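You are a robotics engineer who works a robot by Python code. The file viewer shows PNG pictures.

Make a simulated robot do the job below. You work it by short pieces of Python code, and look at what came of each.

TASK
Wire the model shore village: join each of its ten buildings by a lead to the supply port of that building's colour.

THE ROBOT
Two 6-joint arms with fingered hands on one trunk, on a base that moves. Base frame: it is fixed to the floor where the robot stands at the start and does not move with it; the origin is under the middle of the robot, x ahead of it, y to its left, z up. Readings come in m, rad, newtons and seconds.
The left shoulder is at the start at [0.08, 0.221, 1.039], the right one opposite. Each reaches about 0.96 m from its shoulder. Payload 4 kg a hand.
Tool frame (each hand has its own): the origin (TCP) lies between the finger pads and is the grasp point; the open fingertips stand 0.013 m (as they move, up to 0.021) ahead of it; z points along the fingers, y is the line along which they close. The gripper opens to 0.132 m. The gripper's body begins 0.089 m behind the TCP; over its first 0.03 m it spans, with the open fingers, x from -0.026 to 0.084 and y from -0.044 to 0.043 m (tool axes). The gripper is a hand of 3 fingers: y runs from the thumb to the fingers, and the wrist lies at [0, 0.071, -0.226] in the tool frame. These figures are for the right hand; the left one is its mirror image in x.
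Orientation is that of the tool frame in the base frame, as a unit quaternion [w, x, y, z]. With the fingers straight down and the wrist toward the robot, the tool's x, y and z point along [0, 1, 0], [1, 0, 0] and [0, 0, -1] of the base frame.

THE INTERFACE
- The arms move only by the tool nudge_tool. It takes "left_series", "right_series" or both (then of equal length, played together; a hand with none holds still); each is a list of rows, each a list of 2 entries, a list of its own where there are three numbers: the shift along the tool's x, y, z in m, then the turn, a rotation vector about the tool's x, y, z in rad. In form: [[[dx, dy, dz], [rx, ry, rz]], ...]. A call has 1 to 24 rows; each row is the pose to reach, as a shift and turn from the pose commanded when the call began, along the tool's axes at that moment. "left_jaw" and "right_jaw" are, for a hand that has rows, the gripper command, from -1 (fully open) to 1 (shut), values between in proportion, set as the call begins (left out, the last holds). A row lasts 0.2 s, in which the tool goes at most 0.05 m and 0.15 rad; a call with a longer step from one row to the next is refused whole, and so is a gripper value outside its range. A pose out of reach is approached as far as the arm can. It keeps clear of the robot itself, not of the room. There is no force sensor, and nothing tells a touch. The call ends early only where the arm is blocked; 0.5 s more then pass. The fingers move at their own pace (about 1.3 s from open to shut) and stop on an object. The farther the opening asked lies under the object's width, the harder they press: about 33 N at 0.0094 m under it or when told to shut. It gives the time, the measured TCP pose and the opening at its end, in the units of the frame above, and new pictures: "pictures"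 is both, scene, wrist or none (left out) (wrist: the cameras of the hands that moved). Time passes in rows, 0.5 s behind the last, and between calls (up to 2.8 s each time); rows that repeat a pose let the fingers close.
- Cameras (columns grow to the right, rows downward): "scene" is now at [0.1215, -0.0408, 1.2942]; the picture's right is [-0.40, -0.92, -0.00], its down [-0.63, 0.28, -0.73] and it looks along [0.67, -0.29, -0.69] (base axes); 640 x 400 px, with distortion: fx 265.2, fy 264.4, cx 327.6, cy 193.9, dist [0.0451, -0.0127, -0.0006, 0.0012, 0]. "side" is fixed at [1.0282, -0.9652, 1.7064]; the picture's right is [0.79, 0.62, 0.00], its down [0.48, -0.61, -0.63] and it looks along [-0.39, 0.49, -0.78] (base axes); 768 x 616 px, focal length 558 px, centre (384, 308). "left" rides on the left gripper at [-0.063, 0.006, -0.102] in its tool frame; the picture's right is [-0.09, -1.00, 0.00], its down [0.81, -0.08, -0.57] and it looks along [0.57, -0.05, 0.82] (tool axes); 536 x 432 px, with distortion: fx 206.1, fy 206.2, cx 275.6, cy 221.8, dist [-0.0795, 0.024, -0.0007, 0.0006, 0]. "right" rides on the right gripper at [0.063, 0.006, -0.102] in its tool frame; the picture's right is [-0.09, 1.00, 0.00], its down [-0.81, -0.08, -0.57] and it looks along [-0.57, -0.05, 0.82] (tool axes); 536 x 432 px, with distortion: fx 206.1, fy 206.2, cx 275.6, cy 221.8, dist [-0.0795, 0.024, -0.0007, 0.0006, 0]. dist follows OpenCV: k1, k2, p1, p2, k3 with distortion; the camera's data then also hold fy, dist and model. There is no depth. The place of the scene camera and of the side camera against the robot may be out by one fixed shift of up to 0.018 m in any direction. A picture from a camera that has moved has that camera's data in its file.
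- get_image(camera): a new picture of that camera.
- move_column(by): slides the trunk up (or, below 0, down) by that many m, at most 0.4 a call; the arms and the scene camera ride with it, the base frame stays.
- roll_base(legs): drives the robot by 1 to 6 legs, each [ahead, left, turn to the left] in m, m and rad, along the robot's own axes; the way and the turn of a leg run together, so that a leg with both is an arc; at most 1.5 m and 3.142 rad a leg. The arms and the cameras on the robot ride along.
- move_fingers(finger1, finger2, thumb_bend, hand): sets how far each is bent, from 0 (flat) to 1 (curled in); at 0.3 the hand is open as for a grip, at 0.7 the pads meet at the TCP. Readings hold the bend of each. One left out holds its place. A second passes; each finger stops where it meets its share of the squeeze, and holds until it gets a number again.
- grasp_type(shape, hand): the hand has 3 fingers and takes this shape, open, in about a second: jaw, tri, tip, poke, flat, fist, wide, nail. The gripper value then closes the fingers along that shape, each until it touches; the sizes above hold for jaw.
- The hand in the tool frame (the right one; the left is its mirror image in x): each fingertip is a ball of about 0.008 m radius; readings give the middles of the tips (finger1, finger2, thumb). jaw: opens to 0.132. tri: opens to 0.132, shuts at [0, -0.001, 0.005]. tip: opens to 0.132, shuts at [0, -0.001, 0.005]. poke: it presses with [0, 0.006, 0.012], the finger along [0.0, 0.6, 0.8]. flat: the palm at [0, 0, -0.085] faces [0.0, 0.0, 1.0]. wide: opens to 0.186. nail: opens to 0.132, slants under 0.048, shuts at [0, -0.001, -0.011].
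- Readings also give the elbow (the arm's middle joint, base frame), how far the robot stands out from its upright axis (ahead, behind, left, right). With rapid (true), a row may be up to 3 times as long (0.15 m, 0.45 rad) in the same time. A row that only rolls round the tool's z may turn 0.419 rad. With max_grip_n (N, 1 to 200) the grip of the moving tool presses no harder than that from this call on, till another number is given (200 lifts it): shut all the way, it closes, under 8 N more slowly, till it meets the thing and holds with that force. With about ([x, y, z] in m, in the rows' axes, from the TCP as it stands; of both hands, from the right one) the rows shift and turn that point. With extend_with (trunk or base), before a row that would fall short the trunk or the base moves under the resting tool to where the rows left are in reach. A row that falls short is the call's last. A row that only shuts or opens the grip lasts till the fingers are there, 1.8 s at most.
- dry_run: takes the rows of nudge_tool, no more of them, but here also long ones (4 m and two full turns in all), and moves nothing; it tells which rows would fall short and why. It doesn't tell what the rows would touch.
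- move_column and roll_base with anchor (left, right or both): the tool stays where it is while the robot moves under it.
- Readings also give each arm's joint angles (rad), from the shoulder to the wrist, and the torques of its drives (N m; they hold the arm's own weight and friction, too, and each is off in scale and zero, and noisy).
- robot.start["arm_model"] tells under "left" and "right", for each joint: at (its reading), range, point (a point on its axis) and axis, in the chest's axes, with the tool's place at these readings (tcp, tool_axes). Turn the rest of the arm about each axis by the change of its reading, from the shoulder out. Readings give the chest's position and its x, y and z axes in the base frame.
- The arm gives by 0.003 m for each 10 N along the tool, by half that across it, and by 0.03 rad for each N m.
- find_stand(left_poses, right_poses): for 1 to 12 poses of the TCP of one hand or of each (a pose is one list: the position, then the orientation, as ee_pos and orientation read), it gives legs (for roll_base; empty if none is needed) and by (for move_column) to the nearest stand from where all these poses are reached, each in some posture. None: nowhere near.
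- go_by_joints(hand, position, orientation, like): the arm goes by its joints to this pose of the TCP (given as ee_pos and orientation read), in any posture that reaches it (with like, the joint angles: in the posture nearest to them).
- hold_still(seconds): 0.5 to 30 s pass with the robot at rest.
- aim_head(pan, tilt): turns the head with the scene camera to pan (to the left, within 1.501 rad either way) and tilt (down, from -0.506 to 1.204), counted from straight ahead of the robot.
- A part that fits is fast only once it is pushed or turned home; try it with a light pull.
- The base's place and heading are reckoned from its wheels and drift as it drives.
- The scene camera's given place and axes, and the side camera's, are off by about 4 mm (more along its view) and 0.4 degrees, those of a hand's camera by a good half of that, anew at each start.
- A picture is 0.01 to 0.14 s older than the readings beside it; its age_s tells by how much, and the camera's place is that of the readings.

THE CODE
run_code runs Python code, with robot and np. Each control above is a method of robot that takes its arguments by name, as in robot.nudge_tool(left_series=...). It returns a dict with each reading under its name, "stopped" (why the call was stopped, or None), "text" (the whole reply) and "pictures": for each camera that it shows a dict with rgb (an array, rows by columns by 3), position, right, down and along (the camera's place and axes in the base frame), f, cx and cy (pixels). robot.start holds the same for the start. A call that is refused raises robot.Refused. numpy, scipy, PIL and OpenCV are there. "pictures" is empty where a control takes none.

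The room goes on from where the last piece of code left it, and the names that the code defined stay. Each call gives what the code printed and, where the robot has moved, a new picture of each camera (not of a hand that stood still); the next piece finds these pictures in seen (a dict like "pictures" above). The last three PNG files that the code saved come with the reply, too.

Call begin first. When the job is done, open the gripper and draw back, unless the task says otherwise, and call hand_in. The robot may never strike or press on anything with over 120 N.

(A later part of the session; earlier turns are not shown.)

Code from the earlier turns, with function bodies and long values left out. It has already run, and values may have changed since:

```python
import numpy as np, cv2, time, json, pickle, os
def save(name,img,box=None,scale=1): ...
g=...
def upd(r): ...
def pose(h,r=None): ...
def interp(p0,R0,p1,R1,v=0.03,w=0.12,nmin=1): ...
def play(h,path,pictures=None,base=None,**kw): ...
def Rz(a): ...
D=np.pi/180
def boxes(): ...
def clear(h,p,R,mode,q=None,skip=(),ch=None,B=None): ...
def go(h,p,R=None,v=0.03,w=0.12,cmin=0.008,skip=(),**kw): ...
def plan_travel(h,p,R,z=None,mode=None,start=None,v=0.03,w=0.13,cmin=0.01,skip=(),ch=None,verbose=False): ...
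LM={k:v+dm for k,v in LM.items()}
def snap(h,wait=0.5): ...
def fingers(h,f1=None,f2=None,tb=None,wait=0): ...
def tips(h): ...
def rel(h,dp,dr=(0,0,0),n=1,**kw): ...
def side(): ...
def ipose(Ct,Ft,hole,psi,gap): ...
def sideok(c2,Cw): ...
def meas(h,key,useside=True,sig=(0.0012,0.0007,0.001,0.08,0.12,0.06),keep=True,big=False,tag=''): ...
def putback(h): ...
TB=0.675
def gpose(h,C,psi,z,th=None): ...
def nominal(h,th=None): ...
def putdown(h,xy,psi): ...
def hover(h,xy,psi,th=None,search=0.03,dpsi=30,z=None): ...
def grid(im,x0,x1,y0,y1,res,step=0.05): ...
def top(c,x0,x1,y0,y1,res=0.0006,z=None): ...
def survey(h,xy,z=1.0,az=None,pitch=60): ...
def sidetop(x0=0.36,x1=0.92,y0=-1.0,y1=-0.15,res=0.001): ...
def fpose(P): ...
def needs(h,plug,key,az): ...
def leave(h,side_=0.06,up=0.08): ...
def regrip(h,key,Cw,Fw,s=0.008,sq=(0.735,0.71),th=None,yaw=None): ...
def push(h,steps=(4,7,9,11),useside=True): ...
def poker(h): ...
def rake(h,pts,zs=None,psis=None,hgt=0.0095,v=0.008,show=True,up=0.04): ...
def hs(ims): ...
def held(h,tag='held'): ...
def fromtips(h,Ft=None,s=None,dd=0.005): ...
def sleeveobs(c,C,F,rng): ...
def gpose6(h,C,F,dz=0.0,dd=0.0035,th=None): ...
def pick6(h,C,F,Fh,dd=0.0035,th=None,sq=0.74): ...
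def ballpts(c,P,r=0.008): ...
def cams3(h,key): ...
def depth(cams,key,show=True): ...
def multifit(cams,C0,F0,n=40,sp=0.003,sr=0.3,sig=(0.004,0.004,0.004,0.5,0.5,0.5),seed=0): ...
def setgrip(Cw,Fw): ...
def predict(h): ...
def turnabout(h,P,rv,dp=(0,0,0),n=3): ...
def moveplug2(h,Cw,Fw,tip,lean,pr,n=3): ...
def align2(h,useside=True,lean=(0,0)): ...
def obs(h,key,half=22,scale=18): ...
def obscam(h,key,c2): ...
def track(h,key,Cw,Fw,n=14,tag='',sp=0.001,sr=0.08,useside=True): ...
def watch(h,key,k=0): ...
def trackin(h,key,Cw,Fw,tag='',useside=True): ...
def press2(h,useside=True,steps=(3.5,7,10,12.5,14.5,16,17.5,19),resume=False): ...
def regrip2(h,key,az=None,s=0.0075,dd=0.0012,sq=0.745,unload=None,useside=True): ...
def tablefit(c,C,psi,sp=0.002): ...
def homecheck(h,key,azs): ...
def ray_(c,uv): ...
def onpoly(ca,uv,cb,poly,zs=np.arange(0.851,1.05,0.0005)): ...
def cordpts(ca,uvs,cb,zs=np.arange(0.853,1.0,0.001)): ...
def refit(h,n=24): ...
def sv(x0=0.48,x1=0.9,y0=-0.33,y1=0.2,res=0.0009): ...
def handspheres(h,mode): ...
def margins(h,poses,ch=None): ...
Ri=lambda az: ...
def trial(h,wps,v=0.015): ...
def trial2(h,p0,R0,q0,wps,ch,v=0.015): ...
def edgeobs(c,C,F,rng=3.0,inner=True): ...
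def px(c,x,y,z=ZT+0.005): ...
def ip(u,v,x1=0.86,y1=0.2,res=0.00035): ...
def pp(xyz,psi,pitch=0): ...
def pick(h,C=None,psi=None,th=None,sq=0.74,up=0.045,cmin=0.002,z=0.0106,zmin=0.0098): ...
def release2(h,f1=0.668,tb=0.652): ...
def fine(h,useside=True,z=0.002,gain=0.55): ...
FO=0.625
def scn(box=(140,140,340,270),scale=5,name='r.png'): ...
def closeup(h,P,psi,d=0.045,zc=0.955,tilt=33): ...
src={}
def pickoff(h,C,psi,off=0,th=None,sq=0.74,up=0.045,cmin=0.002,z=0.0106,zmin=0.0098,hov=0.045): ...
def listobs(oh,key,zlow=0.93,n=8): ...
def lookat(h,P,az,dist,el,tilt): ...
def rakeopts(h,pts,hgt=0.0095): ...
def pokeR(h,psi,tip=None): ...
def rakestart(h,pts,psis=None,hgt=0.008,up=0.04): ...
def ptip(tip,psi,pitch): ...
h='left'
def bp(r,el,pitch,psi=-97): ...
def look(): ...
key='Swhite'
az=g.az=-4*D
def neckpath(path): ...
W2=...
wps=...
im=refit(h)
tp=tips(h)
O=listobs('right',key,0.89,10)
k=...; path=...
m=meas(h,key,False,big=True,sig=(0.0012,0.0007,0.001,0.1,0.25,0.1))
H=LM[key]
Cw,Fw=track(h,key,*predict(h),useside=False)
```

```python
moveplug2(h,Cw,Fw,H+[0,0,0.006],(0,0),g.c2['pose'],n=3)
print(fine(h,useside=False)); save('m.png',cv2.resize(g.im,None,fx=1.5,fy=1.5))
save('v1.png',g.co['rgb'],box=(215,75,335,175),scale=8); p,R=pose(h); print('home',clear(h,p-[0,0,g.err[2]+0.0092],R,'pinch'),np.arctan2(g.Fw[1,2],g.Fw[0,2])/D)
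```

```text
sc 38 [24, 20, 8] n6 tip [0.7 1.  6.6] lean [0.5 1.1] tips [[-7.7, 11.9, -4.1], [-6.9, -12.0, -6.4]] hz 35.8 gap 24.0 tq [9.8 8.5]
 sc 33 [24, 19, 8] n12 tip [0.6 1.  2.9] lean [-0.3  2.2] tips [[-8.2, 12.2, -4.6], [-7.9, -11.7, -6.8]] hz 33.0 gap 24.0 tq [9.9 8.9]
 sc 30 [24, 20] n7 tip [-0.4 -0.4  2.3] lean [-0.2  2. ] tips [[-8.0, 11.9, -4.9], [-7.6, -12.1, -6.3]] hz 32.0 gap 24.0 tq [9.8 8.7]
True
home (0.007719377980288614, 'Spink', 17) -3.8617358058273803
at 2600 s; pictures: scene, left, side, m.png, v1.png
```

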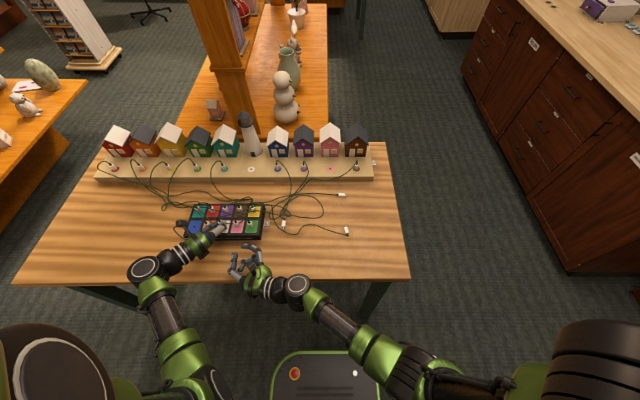

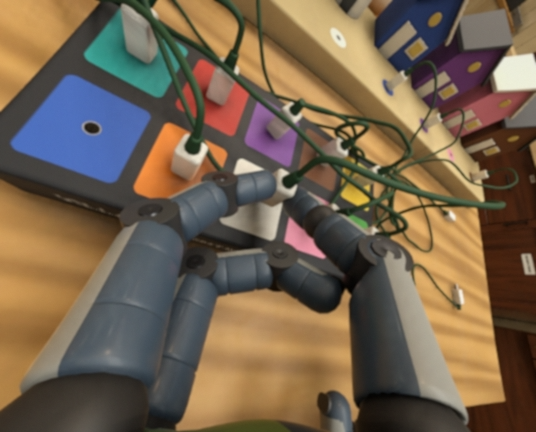

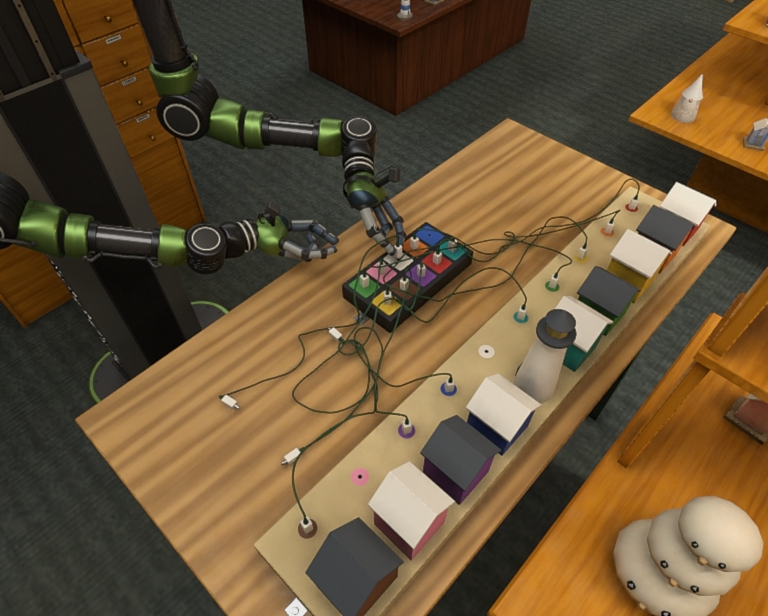

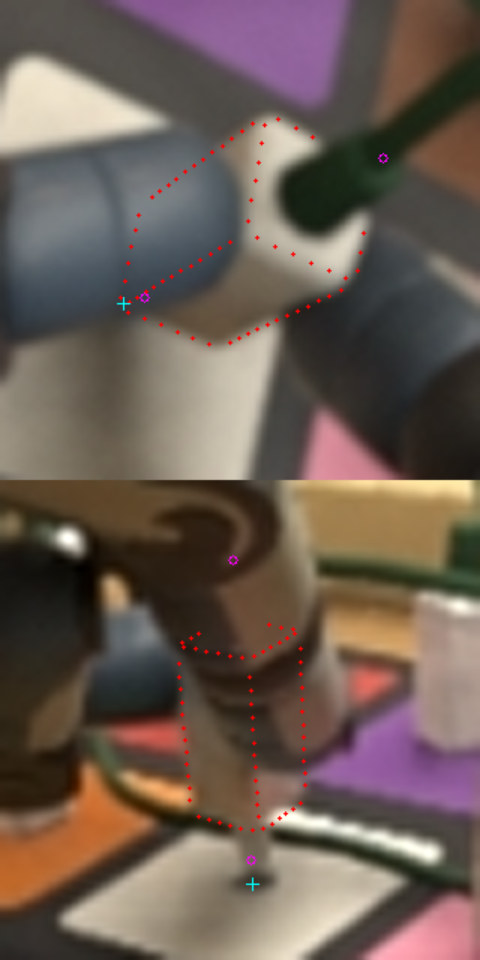

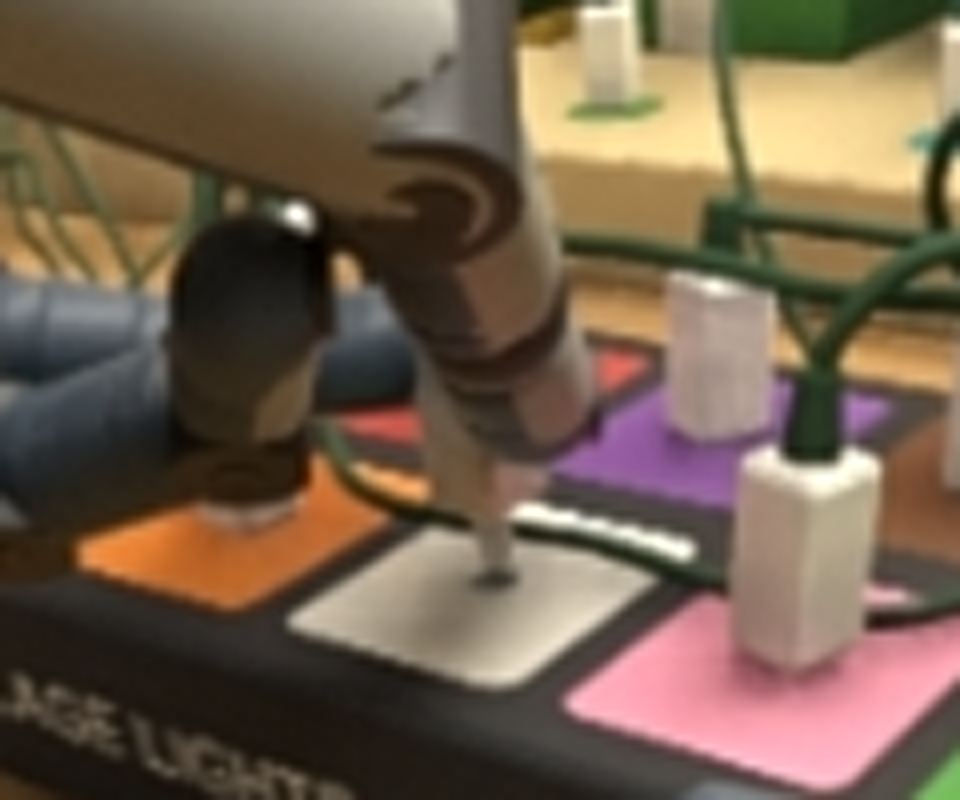

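```python
ok=press2(h,useside=False); print(ok)
save('v1.png',g.co['rgb'],box=(215,75,335,175),scale=8)
```

```text
3.5 sc 25 n6 tip [ 0.2  0.4 -1.9] lean [2.2 0.6] yaw -3 tips [[-7.3, 11.9, -4.2], [-6.4, -12.0, -6.0]] hz 26.7 gap 24.0 tq [8.8 7.3]
 7.0 sc 25 n6 tip [ 0.2  0.5 -3.8] lean [1.7 1.1] yaw -1 tips [[-7.3, 12.0, -4.0], [-5.6, -12.3, -5.2]] hz 24.5 gap 24.4 tq [7.1 6.3]
10.0 sc 25 n6 tip [ 0.1  0.3 -4.1] lean [ 2.8 -0. ] yaw -1 tips [[-6.9, 12.1, -3.7], [-4.8, -12.2, -4.9]] hz 23.5 gap 24.4 tq [6.7 5.1]
12.5 sc 22 n6 tip [ 0.1  0.2 -5. ] lean [5.1 2.1] yaw -6 tips [[-4.8, 12.7, -3.6], [-6.4, -12.5, -6.8]] hz 22.0 gap 25.4 tq [6.9 5.8]
14.5 sc 20 n6 tip [ 0.3  0.1 -4.8] lean [5.9 2.9] yaw -7 tips [[-2.7, 12.7, -4.2], [-7.3, -11.9, -6.8]] hz 21.5 gap 25.1 tq [5.1 5.8]
16.0 sc 19 n6 tip [ 0.2  0.1 -4.7] lean [5.9 2.8] yaw -8 tips [[-2.3, 12.9, -4.2], [-6.8, -11.7, -6.6]] hz 21.2 gap 25.1 tq [4.6 4.2]
17.5 sc 20 n6 tip [ 0.2  0.1 -5. ] lean [5.7 3. ] yaw -8 tips [[-2.2, 13.1, -4.5], [-6.9, -11.5, -6.5]] hz 20.9 gap 25.1 tq [3.2 2.9]
19.0 sc 20 n6 tip [ 0.1  0.  -5.1] lean [6.1 2.7] yaw -9 tips [[-2.0, 13.2, -4.6], [-6.5, -11.5, -6.1]] hz 20.5 gap 25.1 tq [2.5 2.3]
False
at 2610 s; pictures: scene, left, side, m.png, v1.png
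```

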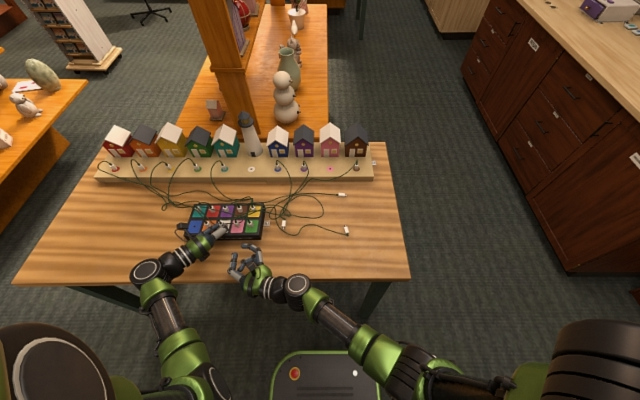

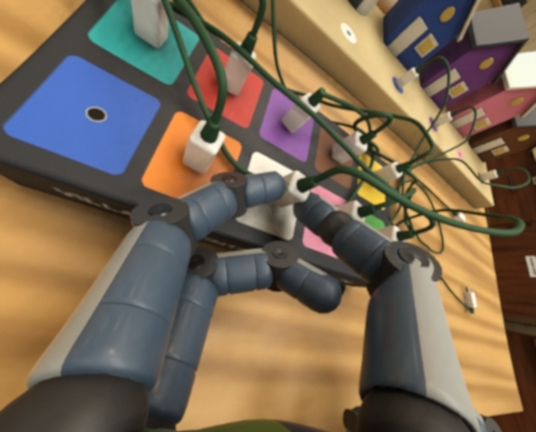

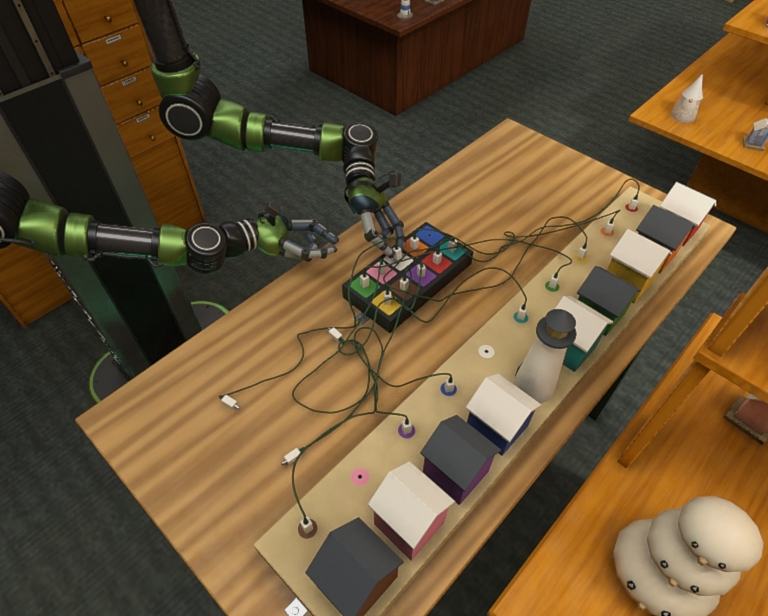

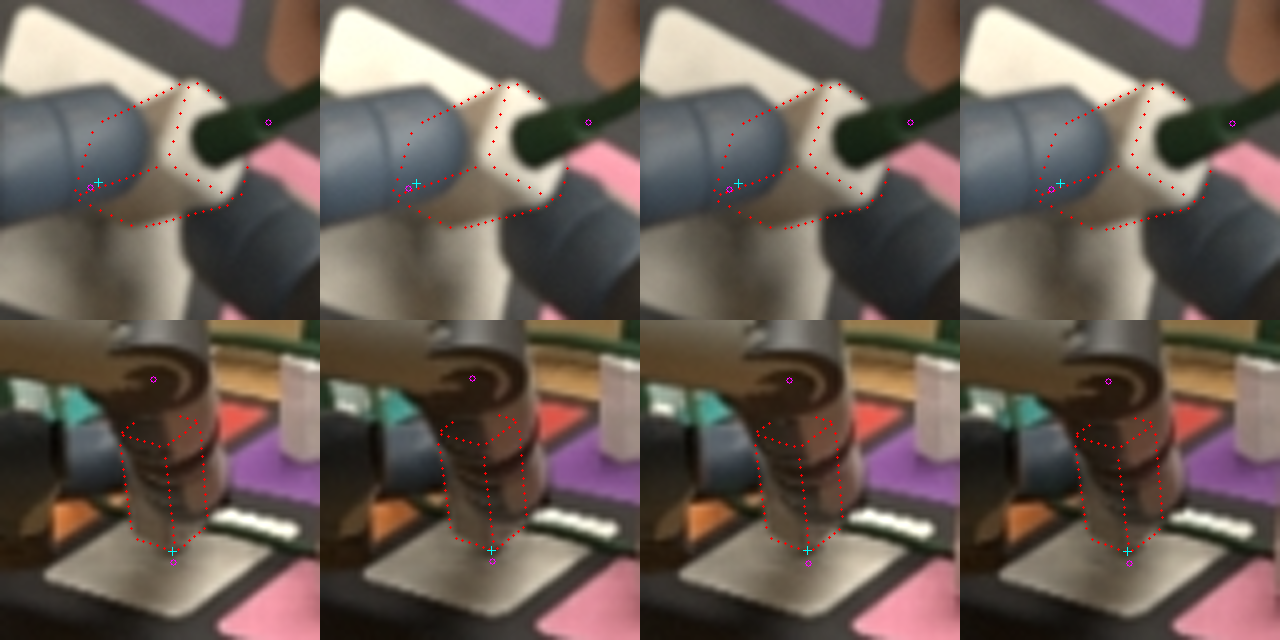

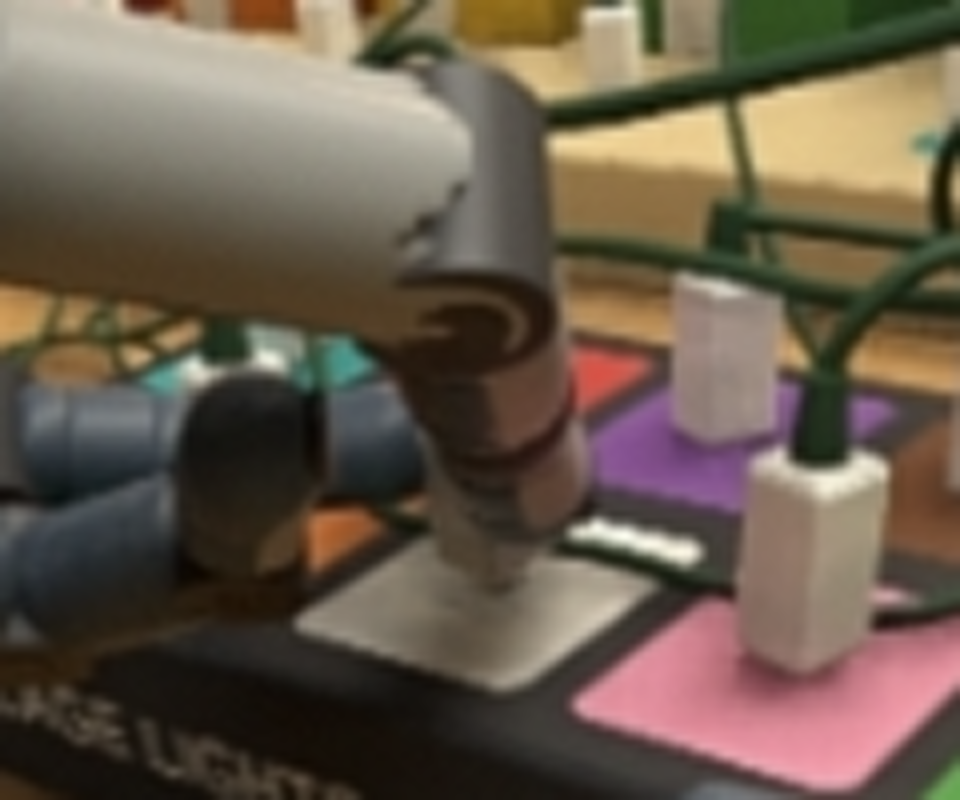

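```python
rel(h,[0,0,0.009],n=3); g.pressed-=9
Cw,Fw=trackin(h,key,*predict(h),useside=False); setgrip(Cw,Fw); save('m.png',cv2.resize(g.im,None,fx=1.5,fy=1.5))
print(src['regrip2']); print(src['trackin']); print(clear(h,*pose(h),'pinch'))
```

```text
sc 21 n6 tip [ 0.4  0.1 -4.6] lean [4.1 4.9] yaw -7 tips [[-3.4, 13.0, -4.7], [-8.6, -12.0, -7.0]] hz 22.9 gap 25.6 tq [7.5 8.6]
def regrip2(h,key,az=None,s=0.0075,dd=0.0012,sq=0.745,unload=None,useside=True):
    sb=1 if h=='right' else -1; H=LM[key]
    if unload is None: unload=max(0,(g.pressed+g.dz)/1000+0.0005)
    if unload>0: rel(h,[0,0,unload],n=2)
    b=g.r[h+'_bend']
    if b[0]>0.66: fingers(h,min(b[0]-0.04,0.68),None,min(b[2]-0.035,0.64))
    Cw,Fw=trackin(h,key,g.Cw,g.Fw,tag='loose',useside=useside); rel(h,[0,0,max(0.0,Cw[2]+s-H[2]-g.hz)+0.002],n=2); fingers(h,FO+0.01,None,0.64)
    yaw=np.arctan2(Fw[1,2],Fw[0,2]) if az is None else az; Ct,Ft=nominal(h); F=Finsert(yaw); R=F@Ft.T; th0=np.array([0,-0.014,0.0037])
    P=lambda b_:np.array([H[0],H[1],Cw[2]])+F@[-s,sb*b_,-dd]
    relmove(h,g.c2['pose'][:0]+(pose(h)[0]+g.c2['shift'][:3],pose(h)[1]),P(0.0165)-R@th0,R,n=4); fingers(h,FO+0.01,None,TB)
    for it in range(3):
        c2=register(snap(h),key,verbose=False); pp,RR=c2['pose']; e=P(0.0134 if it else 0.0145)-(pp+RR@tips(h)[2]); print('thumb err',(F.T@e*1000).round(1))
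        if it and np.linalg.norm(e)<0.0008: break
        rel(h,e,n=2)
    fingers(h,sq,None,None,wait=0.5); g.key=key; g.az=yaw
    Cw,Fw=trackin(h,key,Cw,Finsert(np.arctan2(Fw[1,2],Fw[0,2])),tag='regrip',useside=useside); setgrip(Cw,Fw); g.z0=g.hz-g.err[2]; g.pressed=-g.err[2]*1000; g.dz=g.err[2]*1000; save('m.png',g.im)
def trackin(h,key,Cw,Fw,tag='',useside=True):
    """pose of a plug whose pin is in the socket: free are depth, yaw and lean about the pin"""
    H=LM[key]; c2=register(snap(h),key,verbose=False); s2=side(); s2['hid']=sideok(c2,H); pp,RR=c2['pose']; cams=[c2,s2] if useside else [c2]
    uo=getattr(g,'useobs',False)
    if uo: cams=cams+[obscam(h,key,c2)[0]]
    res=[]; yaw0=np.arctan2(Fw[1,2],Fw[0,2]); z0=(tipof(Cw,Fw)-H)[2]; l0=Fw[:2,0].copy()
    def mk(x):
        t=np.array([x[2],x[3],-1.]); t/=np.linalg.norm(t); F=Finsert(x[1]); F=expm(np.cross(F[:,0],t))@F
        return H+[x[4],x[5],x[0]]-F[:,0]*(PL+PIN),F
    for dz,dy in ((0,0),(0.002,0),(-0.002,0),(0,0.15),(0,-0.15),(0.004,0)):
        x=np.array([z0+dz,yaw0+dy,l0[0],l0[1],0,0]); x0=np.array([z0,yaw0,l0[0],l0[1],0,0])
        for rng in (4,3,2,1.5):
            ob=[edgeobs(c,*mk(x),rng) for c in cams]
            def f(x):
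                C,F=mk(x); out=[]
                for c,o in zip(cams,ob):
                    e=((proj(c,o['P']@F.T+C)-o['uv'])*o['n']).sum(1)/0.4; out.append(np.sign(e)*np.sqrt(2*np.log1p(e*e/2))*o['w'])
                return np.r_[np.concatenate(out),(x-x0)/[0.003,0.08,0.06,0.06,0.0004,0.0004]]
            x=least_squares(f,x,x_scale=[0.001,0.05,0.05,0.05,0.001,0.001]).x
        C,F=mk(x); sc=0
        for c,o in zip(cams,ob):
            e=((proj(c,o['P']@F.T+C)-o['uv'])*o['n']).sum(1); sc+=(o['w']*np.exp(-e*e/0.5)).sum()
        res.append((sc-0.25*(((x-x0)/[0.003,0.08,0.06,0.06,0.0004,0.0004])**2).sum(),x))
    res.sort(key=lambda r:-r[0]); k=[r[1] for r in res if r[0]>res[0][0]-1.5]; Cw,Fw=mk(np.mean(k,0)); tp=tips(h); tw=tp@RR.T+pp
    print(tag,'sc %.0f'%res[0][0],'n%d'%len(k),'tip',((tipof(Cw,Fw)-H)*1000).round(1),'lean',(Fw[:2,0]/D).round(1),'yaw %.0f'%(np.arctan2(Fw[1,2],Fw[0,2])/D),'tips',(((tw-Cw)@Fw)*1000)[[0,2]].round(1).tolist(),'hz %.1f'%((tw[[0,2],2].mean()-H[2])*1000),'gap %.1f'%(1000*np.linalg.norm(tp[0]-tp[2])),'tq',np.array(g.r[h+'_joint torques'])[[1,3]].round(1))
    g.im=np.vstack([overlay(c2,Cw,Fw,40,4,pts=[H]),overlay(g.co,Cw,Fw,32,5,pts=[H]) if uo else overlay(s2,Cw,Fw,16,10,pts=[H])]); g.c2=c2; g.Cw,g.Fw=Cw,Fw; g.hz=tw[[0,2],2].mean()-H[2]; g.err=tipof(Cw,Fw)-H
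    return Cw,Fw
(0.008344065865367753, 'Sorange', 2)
at 2612 s; pictures: scene, side, m.png
```

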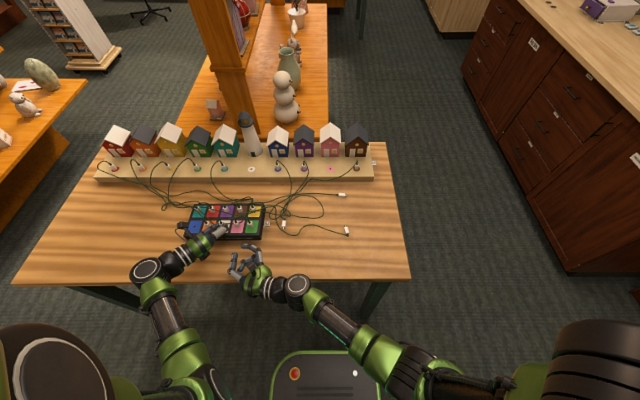

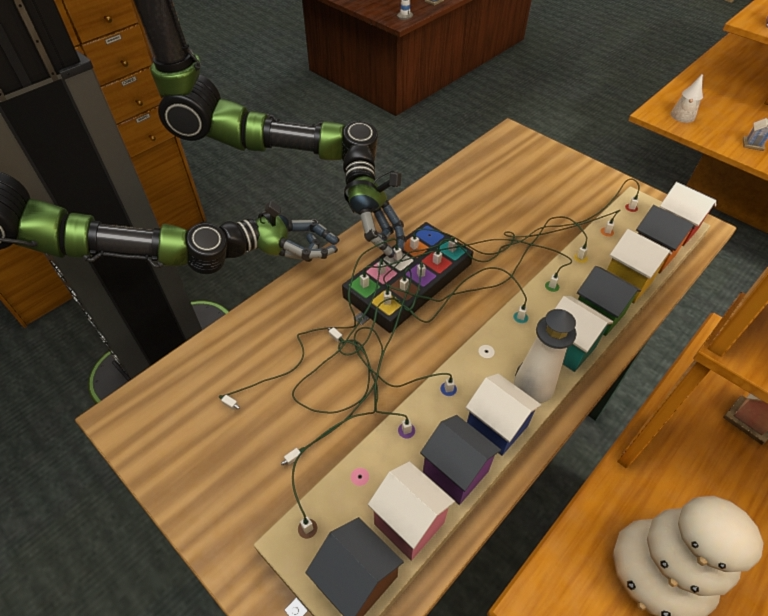

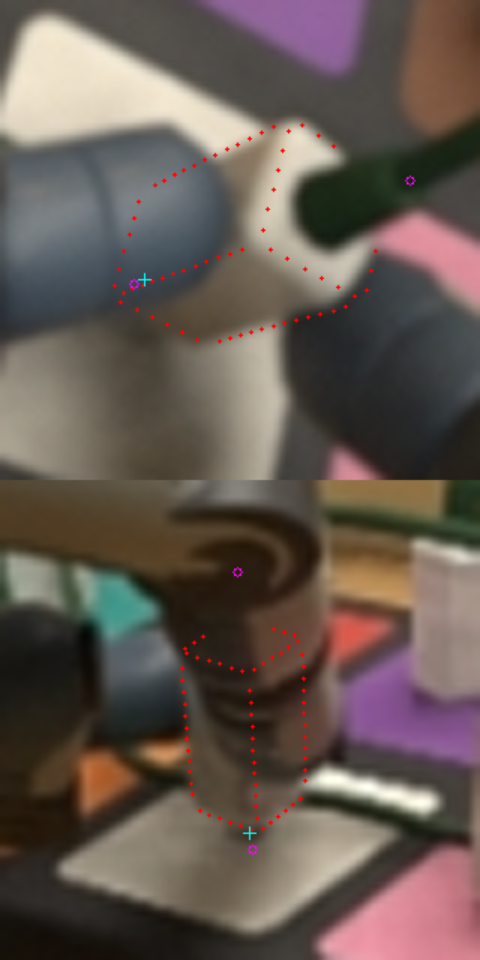

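```python
rel(h,[0.0014,0.0016,0.0012],n=2)
Cw,Fw=trackin(h,key,*predict(h),useside=False); setgrip(Cw,Fw)
regrip2(h,key,az=-5*D,sq=0.755,unload=0,useside=False); print(clear(h,*pose(h),'pinch'))
save('v1.png',g.co['rgb'],box=(215,75,335,175),scale=8)
```

```text
sc 23 n6 tip [ 0.3  0.2 -4.5] lean [3.2 3.8] yaw -6 tips [[-3.7, 13.1, -4.5], [-8.5, -11.9, -7.3]] hz 23.2 gap 25.6 tq [10.4  9.2]
loose sc 37 n6 tip [ 0.2  0.  -4.4] lean [2.5 2.8] yaw -12 tips [[0.7, 18.6, -4.8], [-12.1, -21.4, -2.6]] hz 23.0 gap 42.1 tq [9.7 8.9]
thumb err [ 0.8  1.6 -2.7]
thumb err [-1.3  1.7 -0.5]
thumb err [-0.7 -0.2 -0.2]
regrip sc 22 n6 tip [-0.3 -0.2 -2.8] lean [-0.4  4.6] yaw -10 tips [[-7.2, 12.0, -1.7], [-6.9, -12.6, 1.0]] hz 26.1 gap 24.8 tq [9.2 8.8]
(0.0006780091304851646, 'Spink', 17)
at 2624 s; pictures: scene, left, side, m.png, v1.png
```

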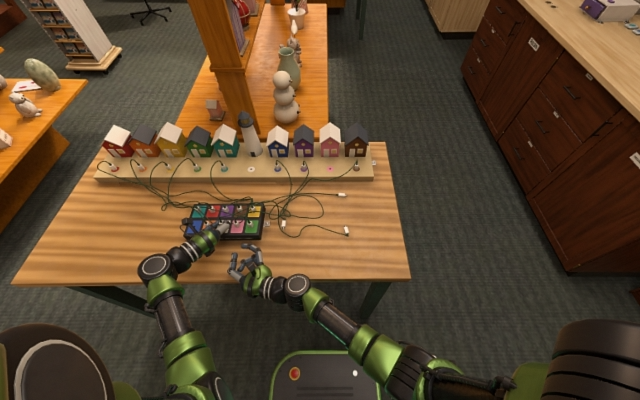

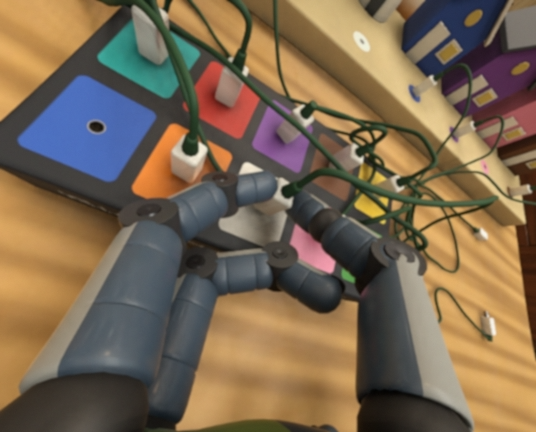

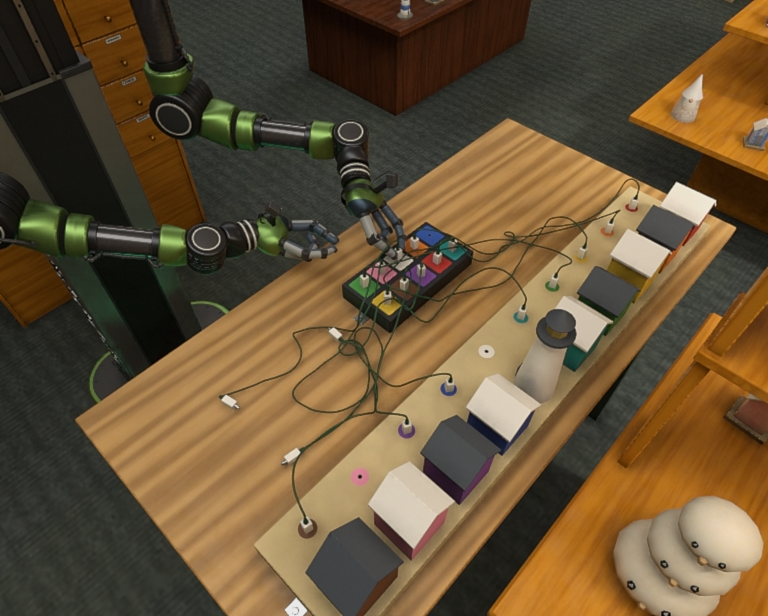

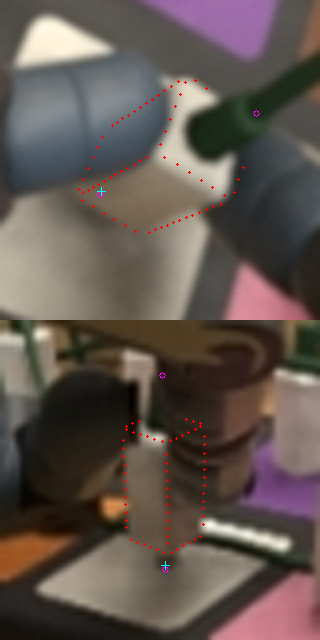

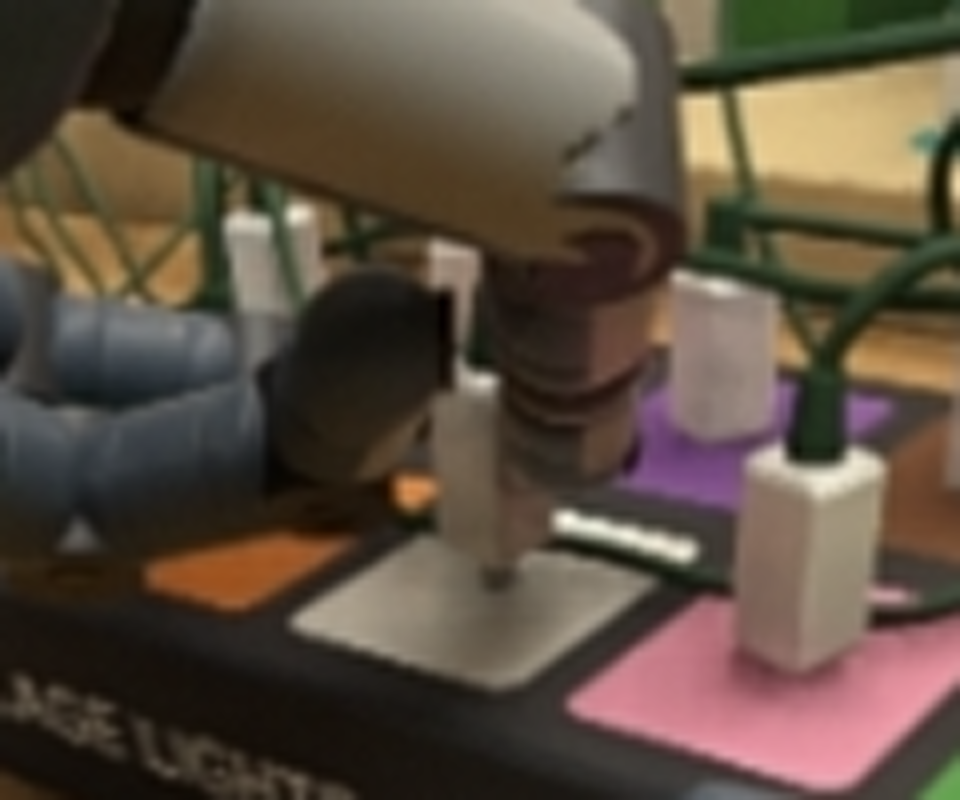

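```python
p,R=pose(h); Cw=predict(h)[0]
for dy in (0,-3,-6,-9,-12):
    Q=Rz(dy*D); p1=Cw+Q@(p-Cw)+[0,0.002,0]; print(dy,clear(h,p1,Q@R,'pinch'),clear(h,p1-[0,0,0.0065],Q@R,'pinch'))
print([ (n,np.round(lo,3),np.round(hi,3)) for n,lo,hi in boxes() if n in('Spink','Sorange')])
```

```text
0 (0.0021476944830493283, 'Spink', 17) (0.000427184821959959, 'Spink', 17)
-3 (0.003477468627033048, 'Spink', 17) (0.0019422193203788522, 'Spink', 17)
-6 (0.0029338508818510054, 'Sorange', 3) (0.0029338508818510054, 'Sorange', 3)
-9 (0.0008031950558350671, 'Sorange', 3) (0.0008031950558350671, 'Sorange', 3)
-12 (-0.0013278843772921017, 'Sorange', 3) (-0.0013278843772921017, 'Sorange', 3)
[('Sorange', array([-0.268,  0.04 ,  0.891]), array([-0.252,  0.056,  0.931])), ('Spink', array([-0.268, -0.056,  0.891]), array([-0.252, -0.04 ,  0.931]))]
at 2624 s; pictures: none, as the robot has not moved
```

```python
Q=Rz(-4.5*D); p1=Cw+Q@(p-Cw)+[0,0.002,0]; play(h,interp(p,R,p1,Q@R,0.002,0.03))
Cw,Fw=trackin(h,key,*predict(h),useside=False); setgrip(Cw,Fw); g.z0=g.hz-g.err[2]; g.pressed=-g.err[2]*1000
if np.linalg.norm(Fw[:2,0])>2.5*D:
    rel(h,np.r_[Fw[:2,0]*0.027*0.8,0],n=2); Cw,Fw=trackin(h,key,*predict(h),useside=False); setgrip(Cw,Fw); g.z0=g.hz-g.err[2]; g.pressed=-g.err[2]*1000
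ok=press2(h,useside=False,resume=True,steps=(6.5,9.5,12,14,16)); print(ok)
save('v1.png',g.co['rgb'],box=(215,75,335,175),scale=8)
```

```text
sc 29 n6 tip [-0.2  0.3 -3.2] lean [1.2 2.3] yaw -16 tips [[-8.5, 10.3, -1.7], [-6.9, -12.5, 0.9]] hz 26.4 gap 23.0 tq [10.4  9.1]
 sc 29 n6 tip [-0.1  0.3 -3.3] lean [0.6 1.7] yaw -16 tips [[-7.7, 12.5, -2.3], [-7.0, -12.5, 0.9]] hz 26.1 gap 25.2 tq [11.9 10.1]
 6.5 sc 27 n6 tip [-0.2  0.2 -3.2] lean [-0.4  1.3] yaw -16 tips [[-7.9, 10.9, -2.2], [-6.4, -12.3, 1.0]] hz 25.9 gap 23.5 tq [10.4  8. ]
 9.5 sc 24 n6 tip [-0.2  0.3 -3.7] lean [1.6 0.6] yaw -17 tips [[-7.0, 10.8, -0.8], [-4.2, -14.2, 3.2]] hz 23.9 gap 25.6 tq [8.7 7. ]
12.0 sc 27 n5 tip [-0.1  0.2 -4.2] lean [ 2.3 -0.8] yaw -18 tips [[-7.6, 12.2, -2.5], [-3.9, -12.3, 1.0]] hz 23.5 gap 25.0 tq [7.5 6.1]
14.0 sc 27 n6 tip [-0.1  0.2 -4.9] lean [ 1.6 -0.6] yaw -19 tips [[-7.2, 12.2, -2.8], [-3.5, -12.1, 1.3]] hz 22.4 gap 25.0 tq [6.2 4.8]
16.0 sc 23 n6 tip [ 0.   0.2 -6.7] lean [ 2.4 -0.3] yaw -19 tips [[-7.2, 12.3, -2.6], [-3.7, -12.1, 1.2]] hz 20.7 gap 25.0 tq [6.7 4.6]
False
at 2633 s; pictures: scene, left, side, m.png, v1.png
```

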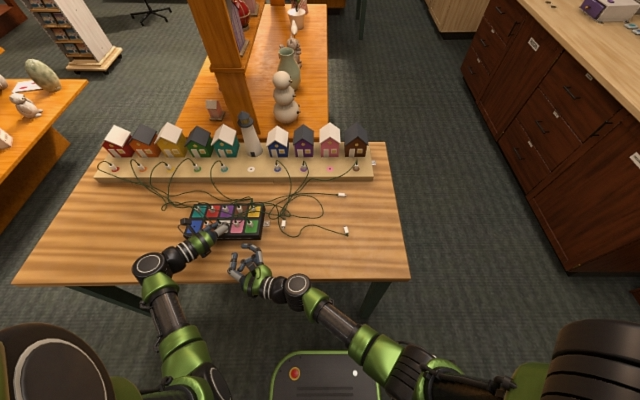

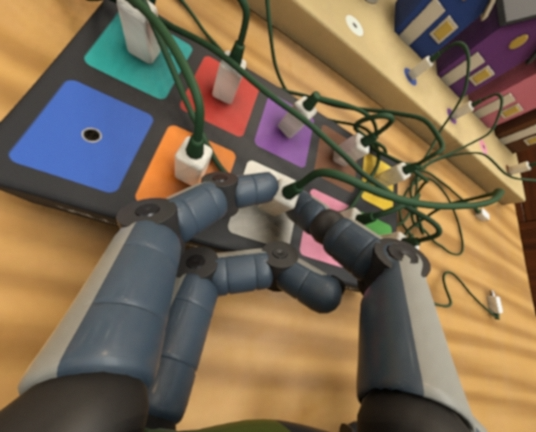

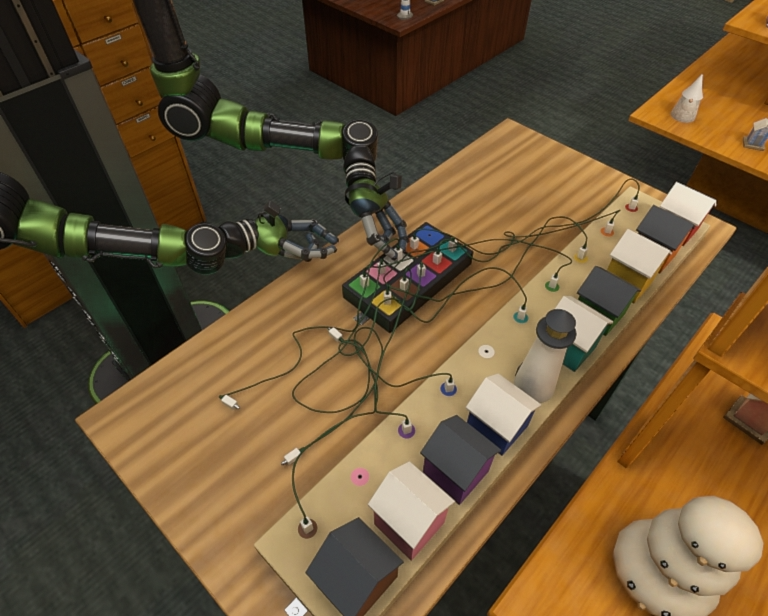

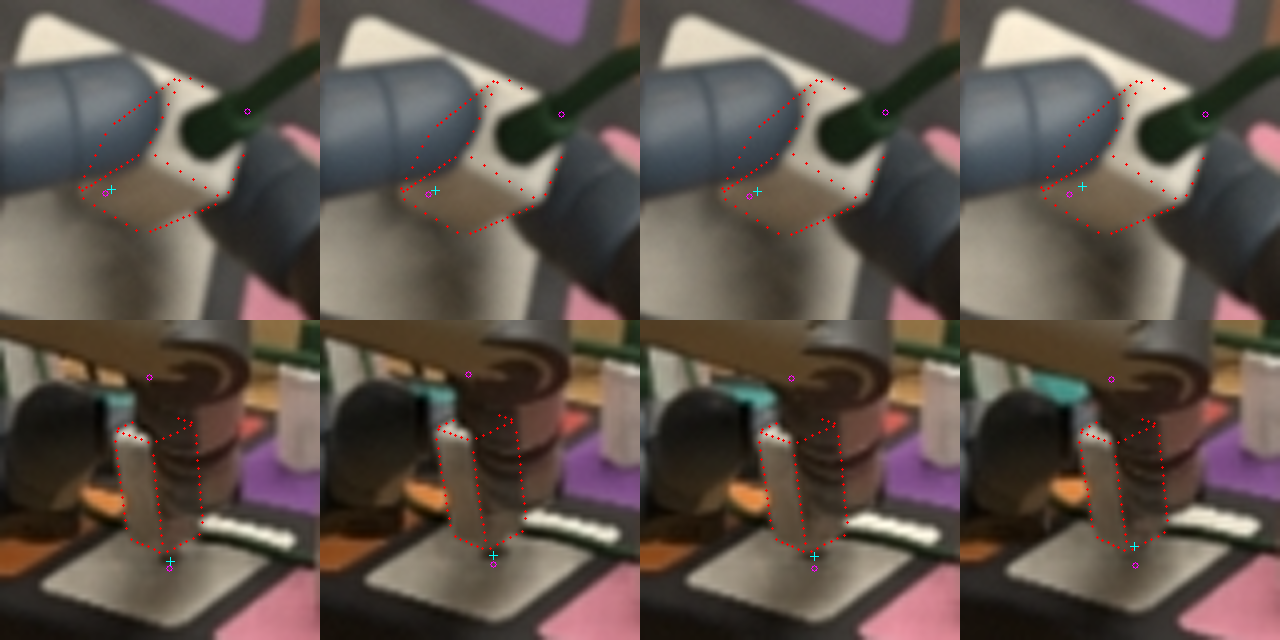

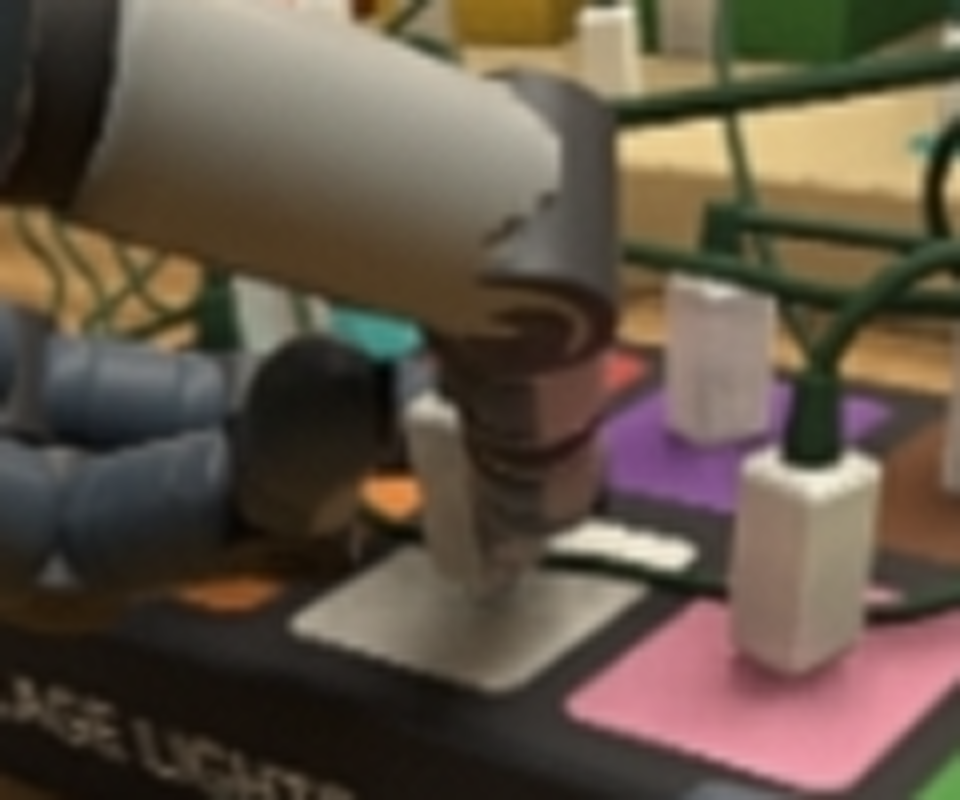

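```python
ok=press2(h,useside=False,resume=True,steps=(17.5,19)); print(ok)
save('v1.png',g.co['rgb'],box=(240,110,315,165),scale=13)
```

```text
17.5 sc 26 n5 tip [ 0.1  0.3 -8.1] lean [1.9 0.1] yaw -20 tips [[-7.2, 12.2, -3.0], [-3.9, -12.1, 1.3]] hz 19.4 gap 25.0 tq [6.6 4.6]
19.0 sc 30 n6 tip [ 0.4  0.2 -8.4] lean [4.5 3. ] yaw -17 tips [[-4.3, 13.3, -2.4], [-3.2, -12.2, 2.4]] hz 17.3 gap 25.9 tq [7.9 6.4]
True
at 2636 s; pictures: scene, left, side, m.png, v1.png
```

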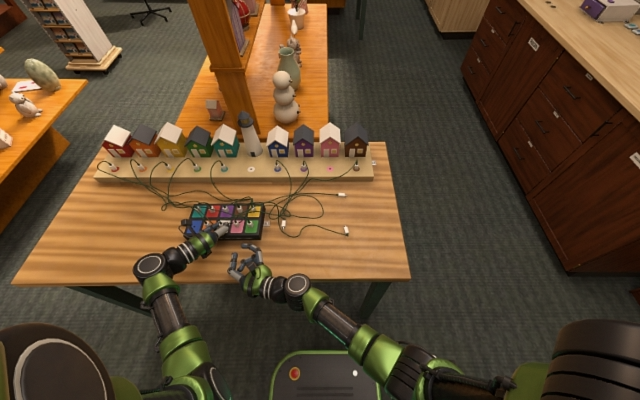

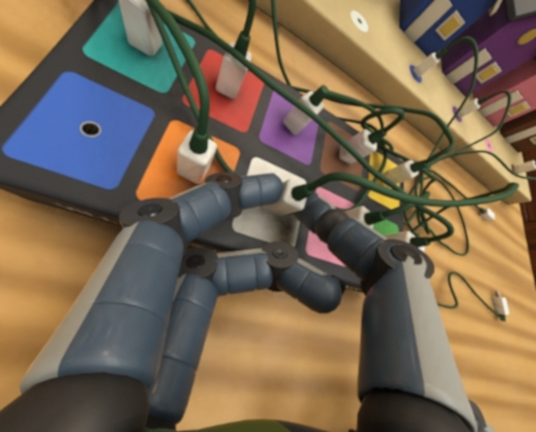

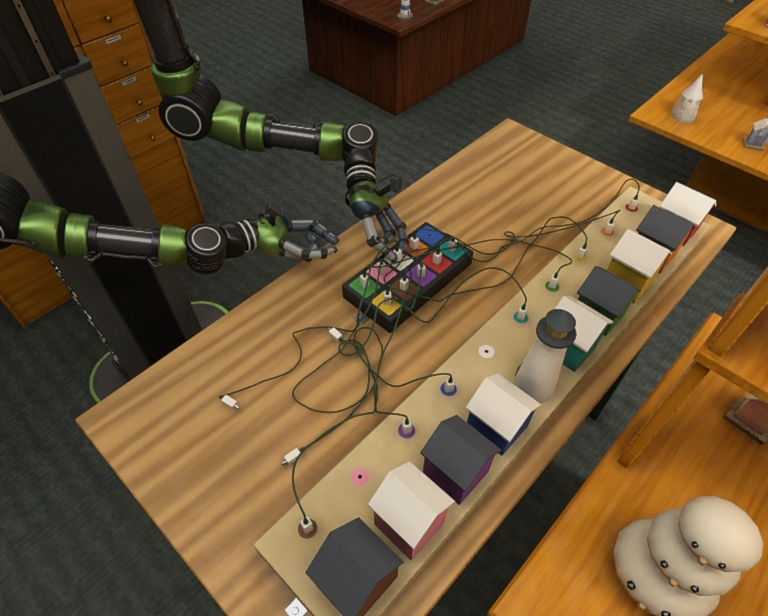

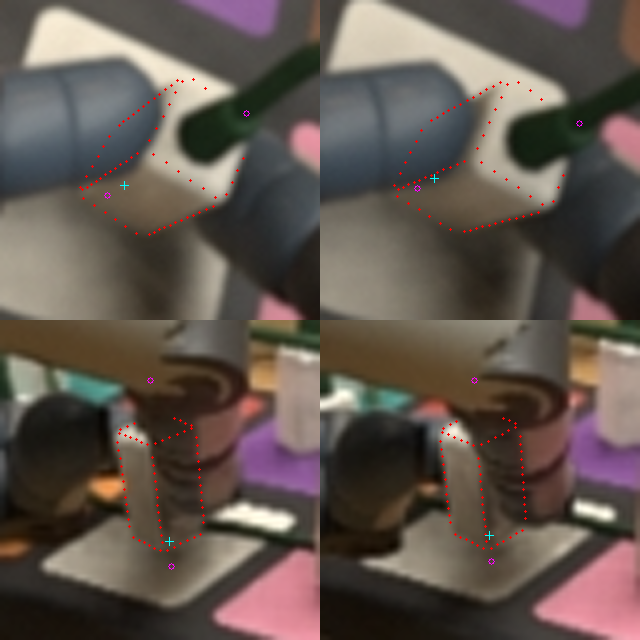

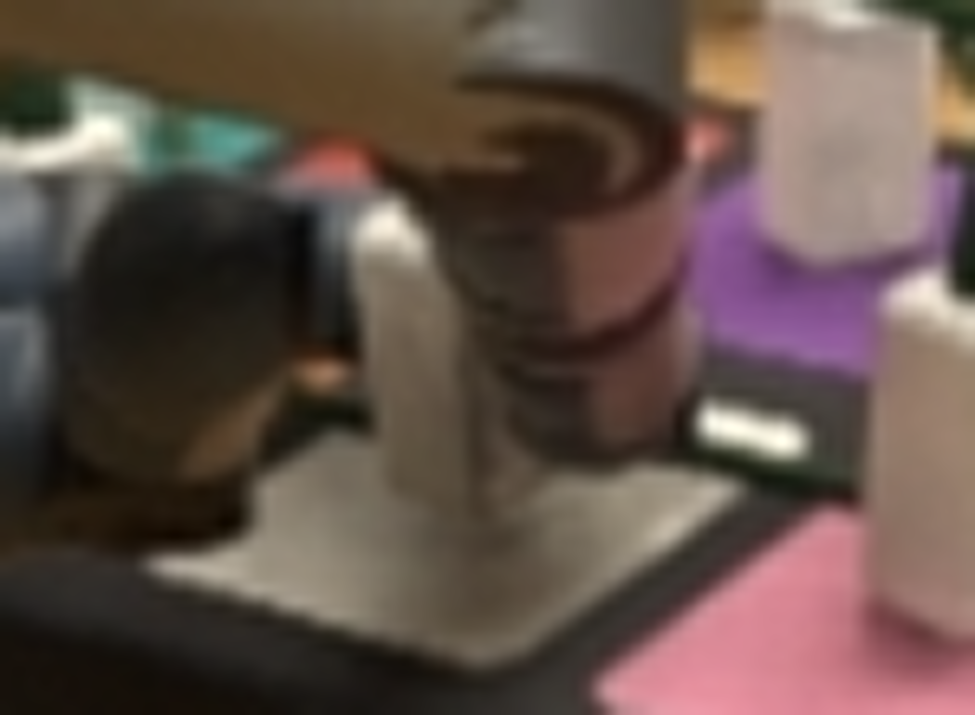

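```python
g.az=-8*D
release2(h)
go(h,pose(h)[0]+[-0.03,0,0.06],v=0.015,cmin=0.003)
c=snap('right'); depth([c],key); g.useobs=False
save('v1.png',c['rgb'],box=(215,95,385,185),scale=7)
```

```text
gap 33.7 [0.67, 1.0, 0.65]
seated Swhite tip [ 0.1  1.  -6.4] lean [-0.4 -1.3] rms 1.17 reg 172
Swhite sc 46.8 depth [-5.4, -5.4, -5.4, -5.4, -5.4] sd 0.24 yaw 72 lean [ 0.3 -3.7] dist [0.25] reg [164]
at 2644 s; pictures: scene, left, side, s.png, v1.png
```

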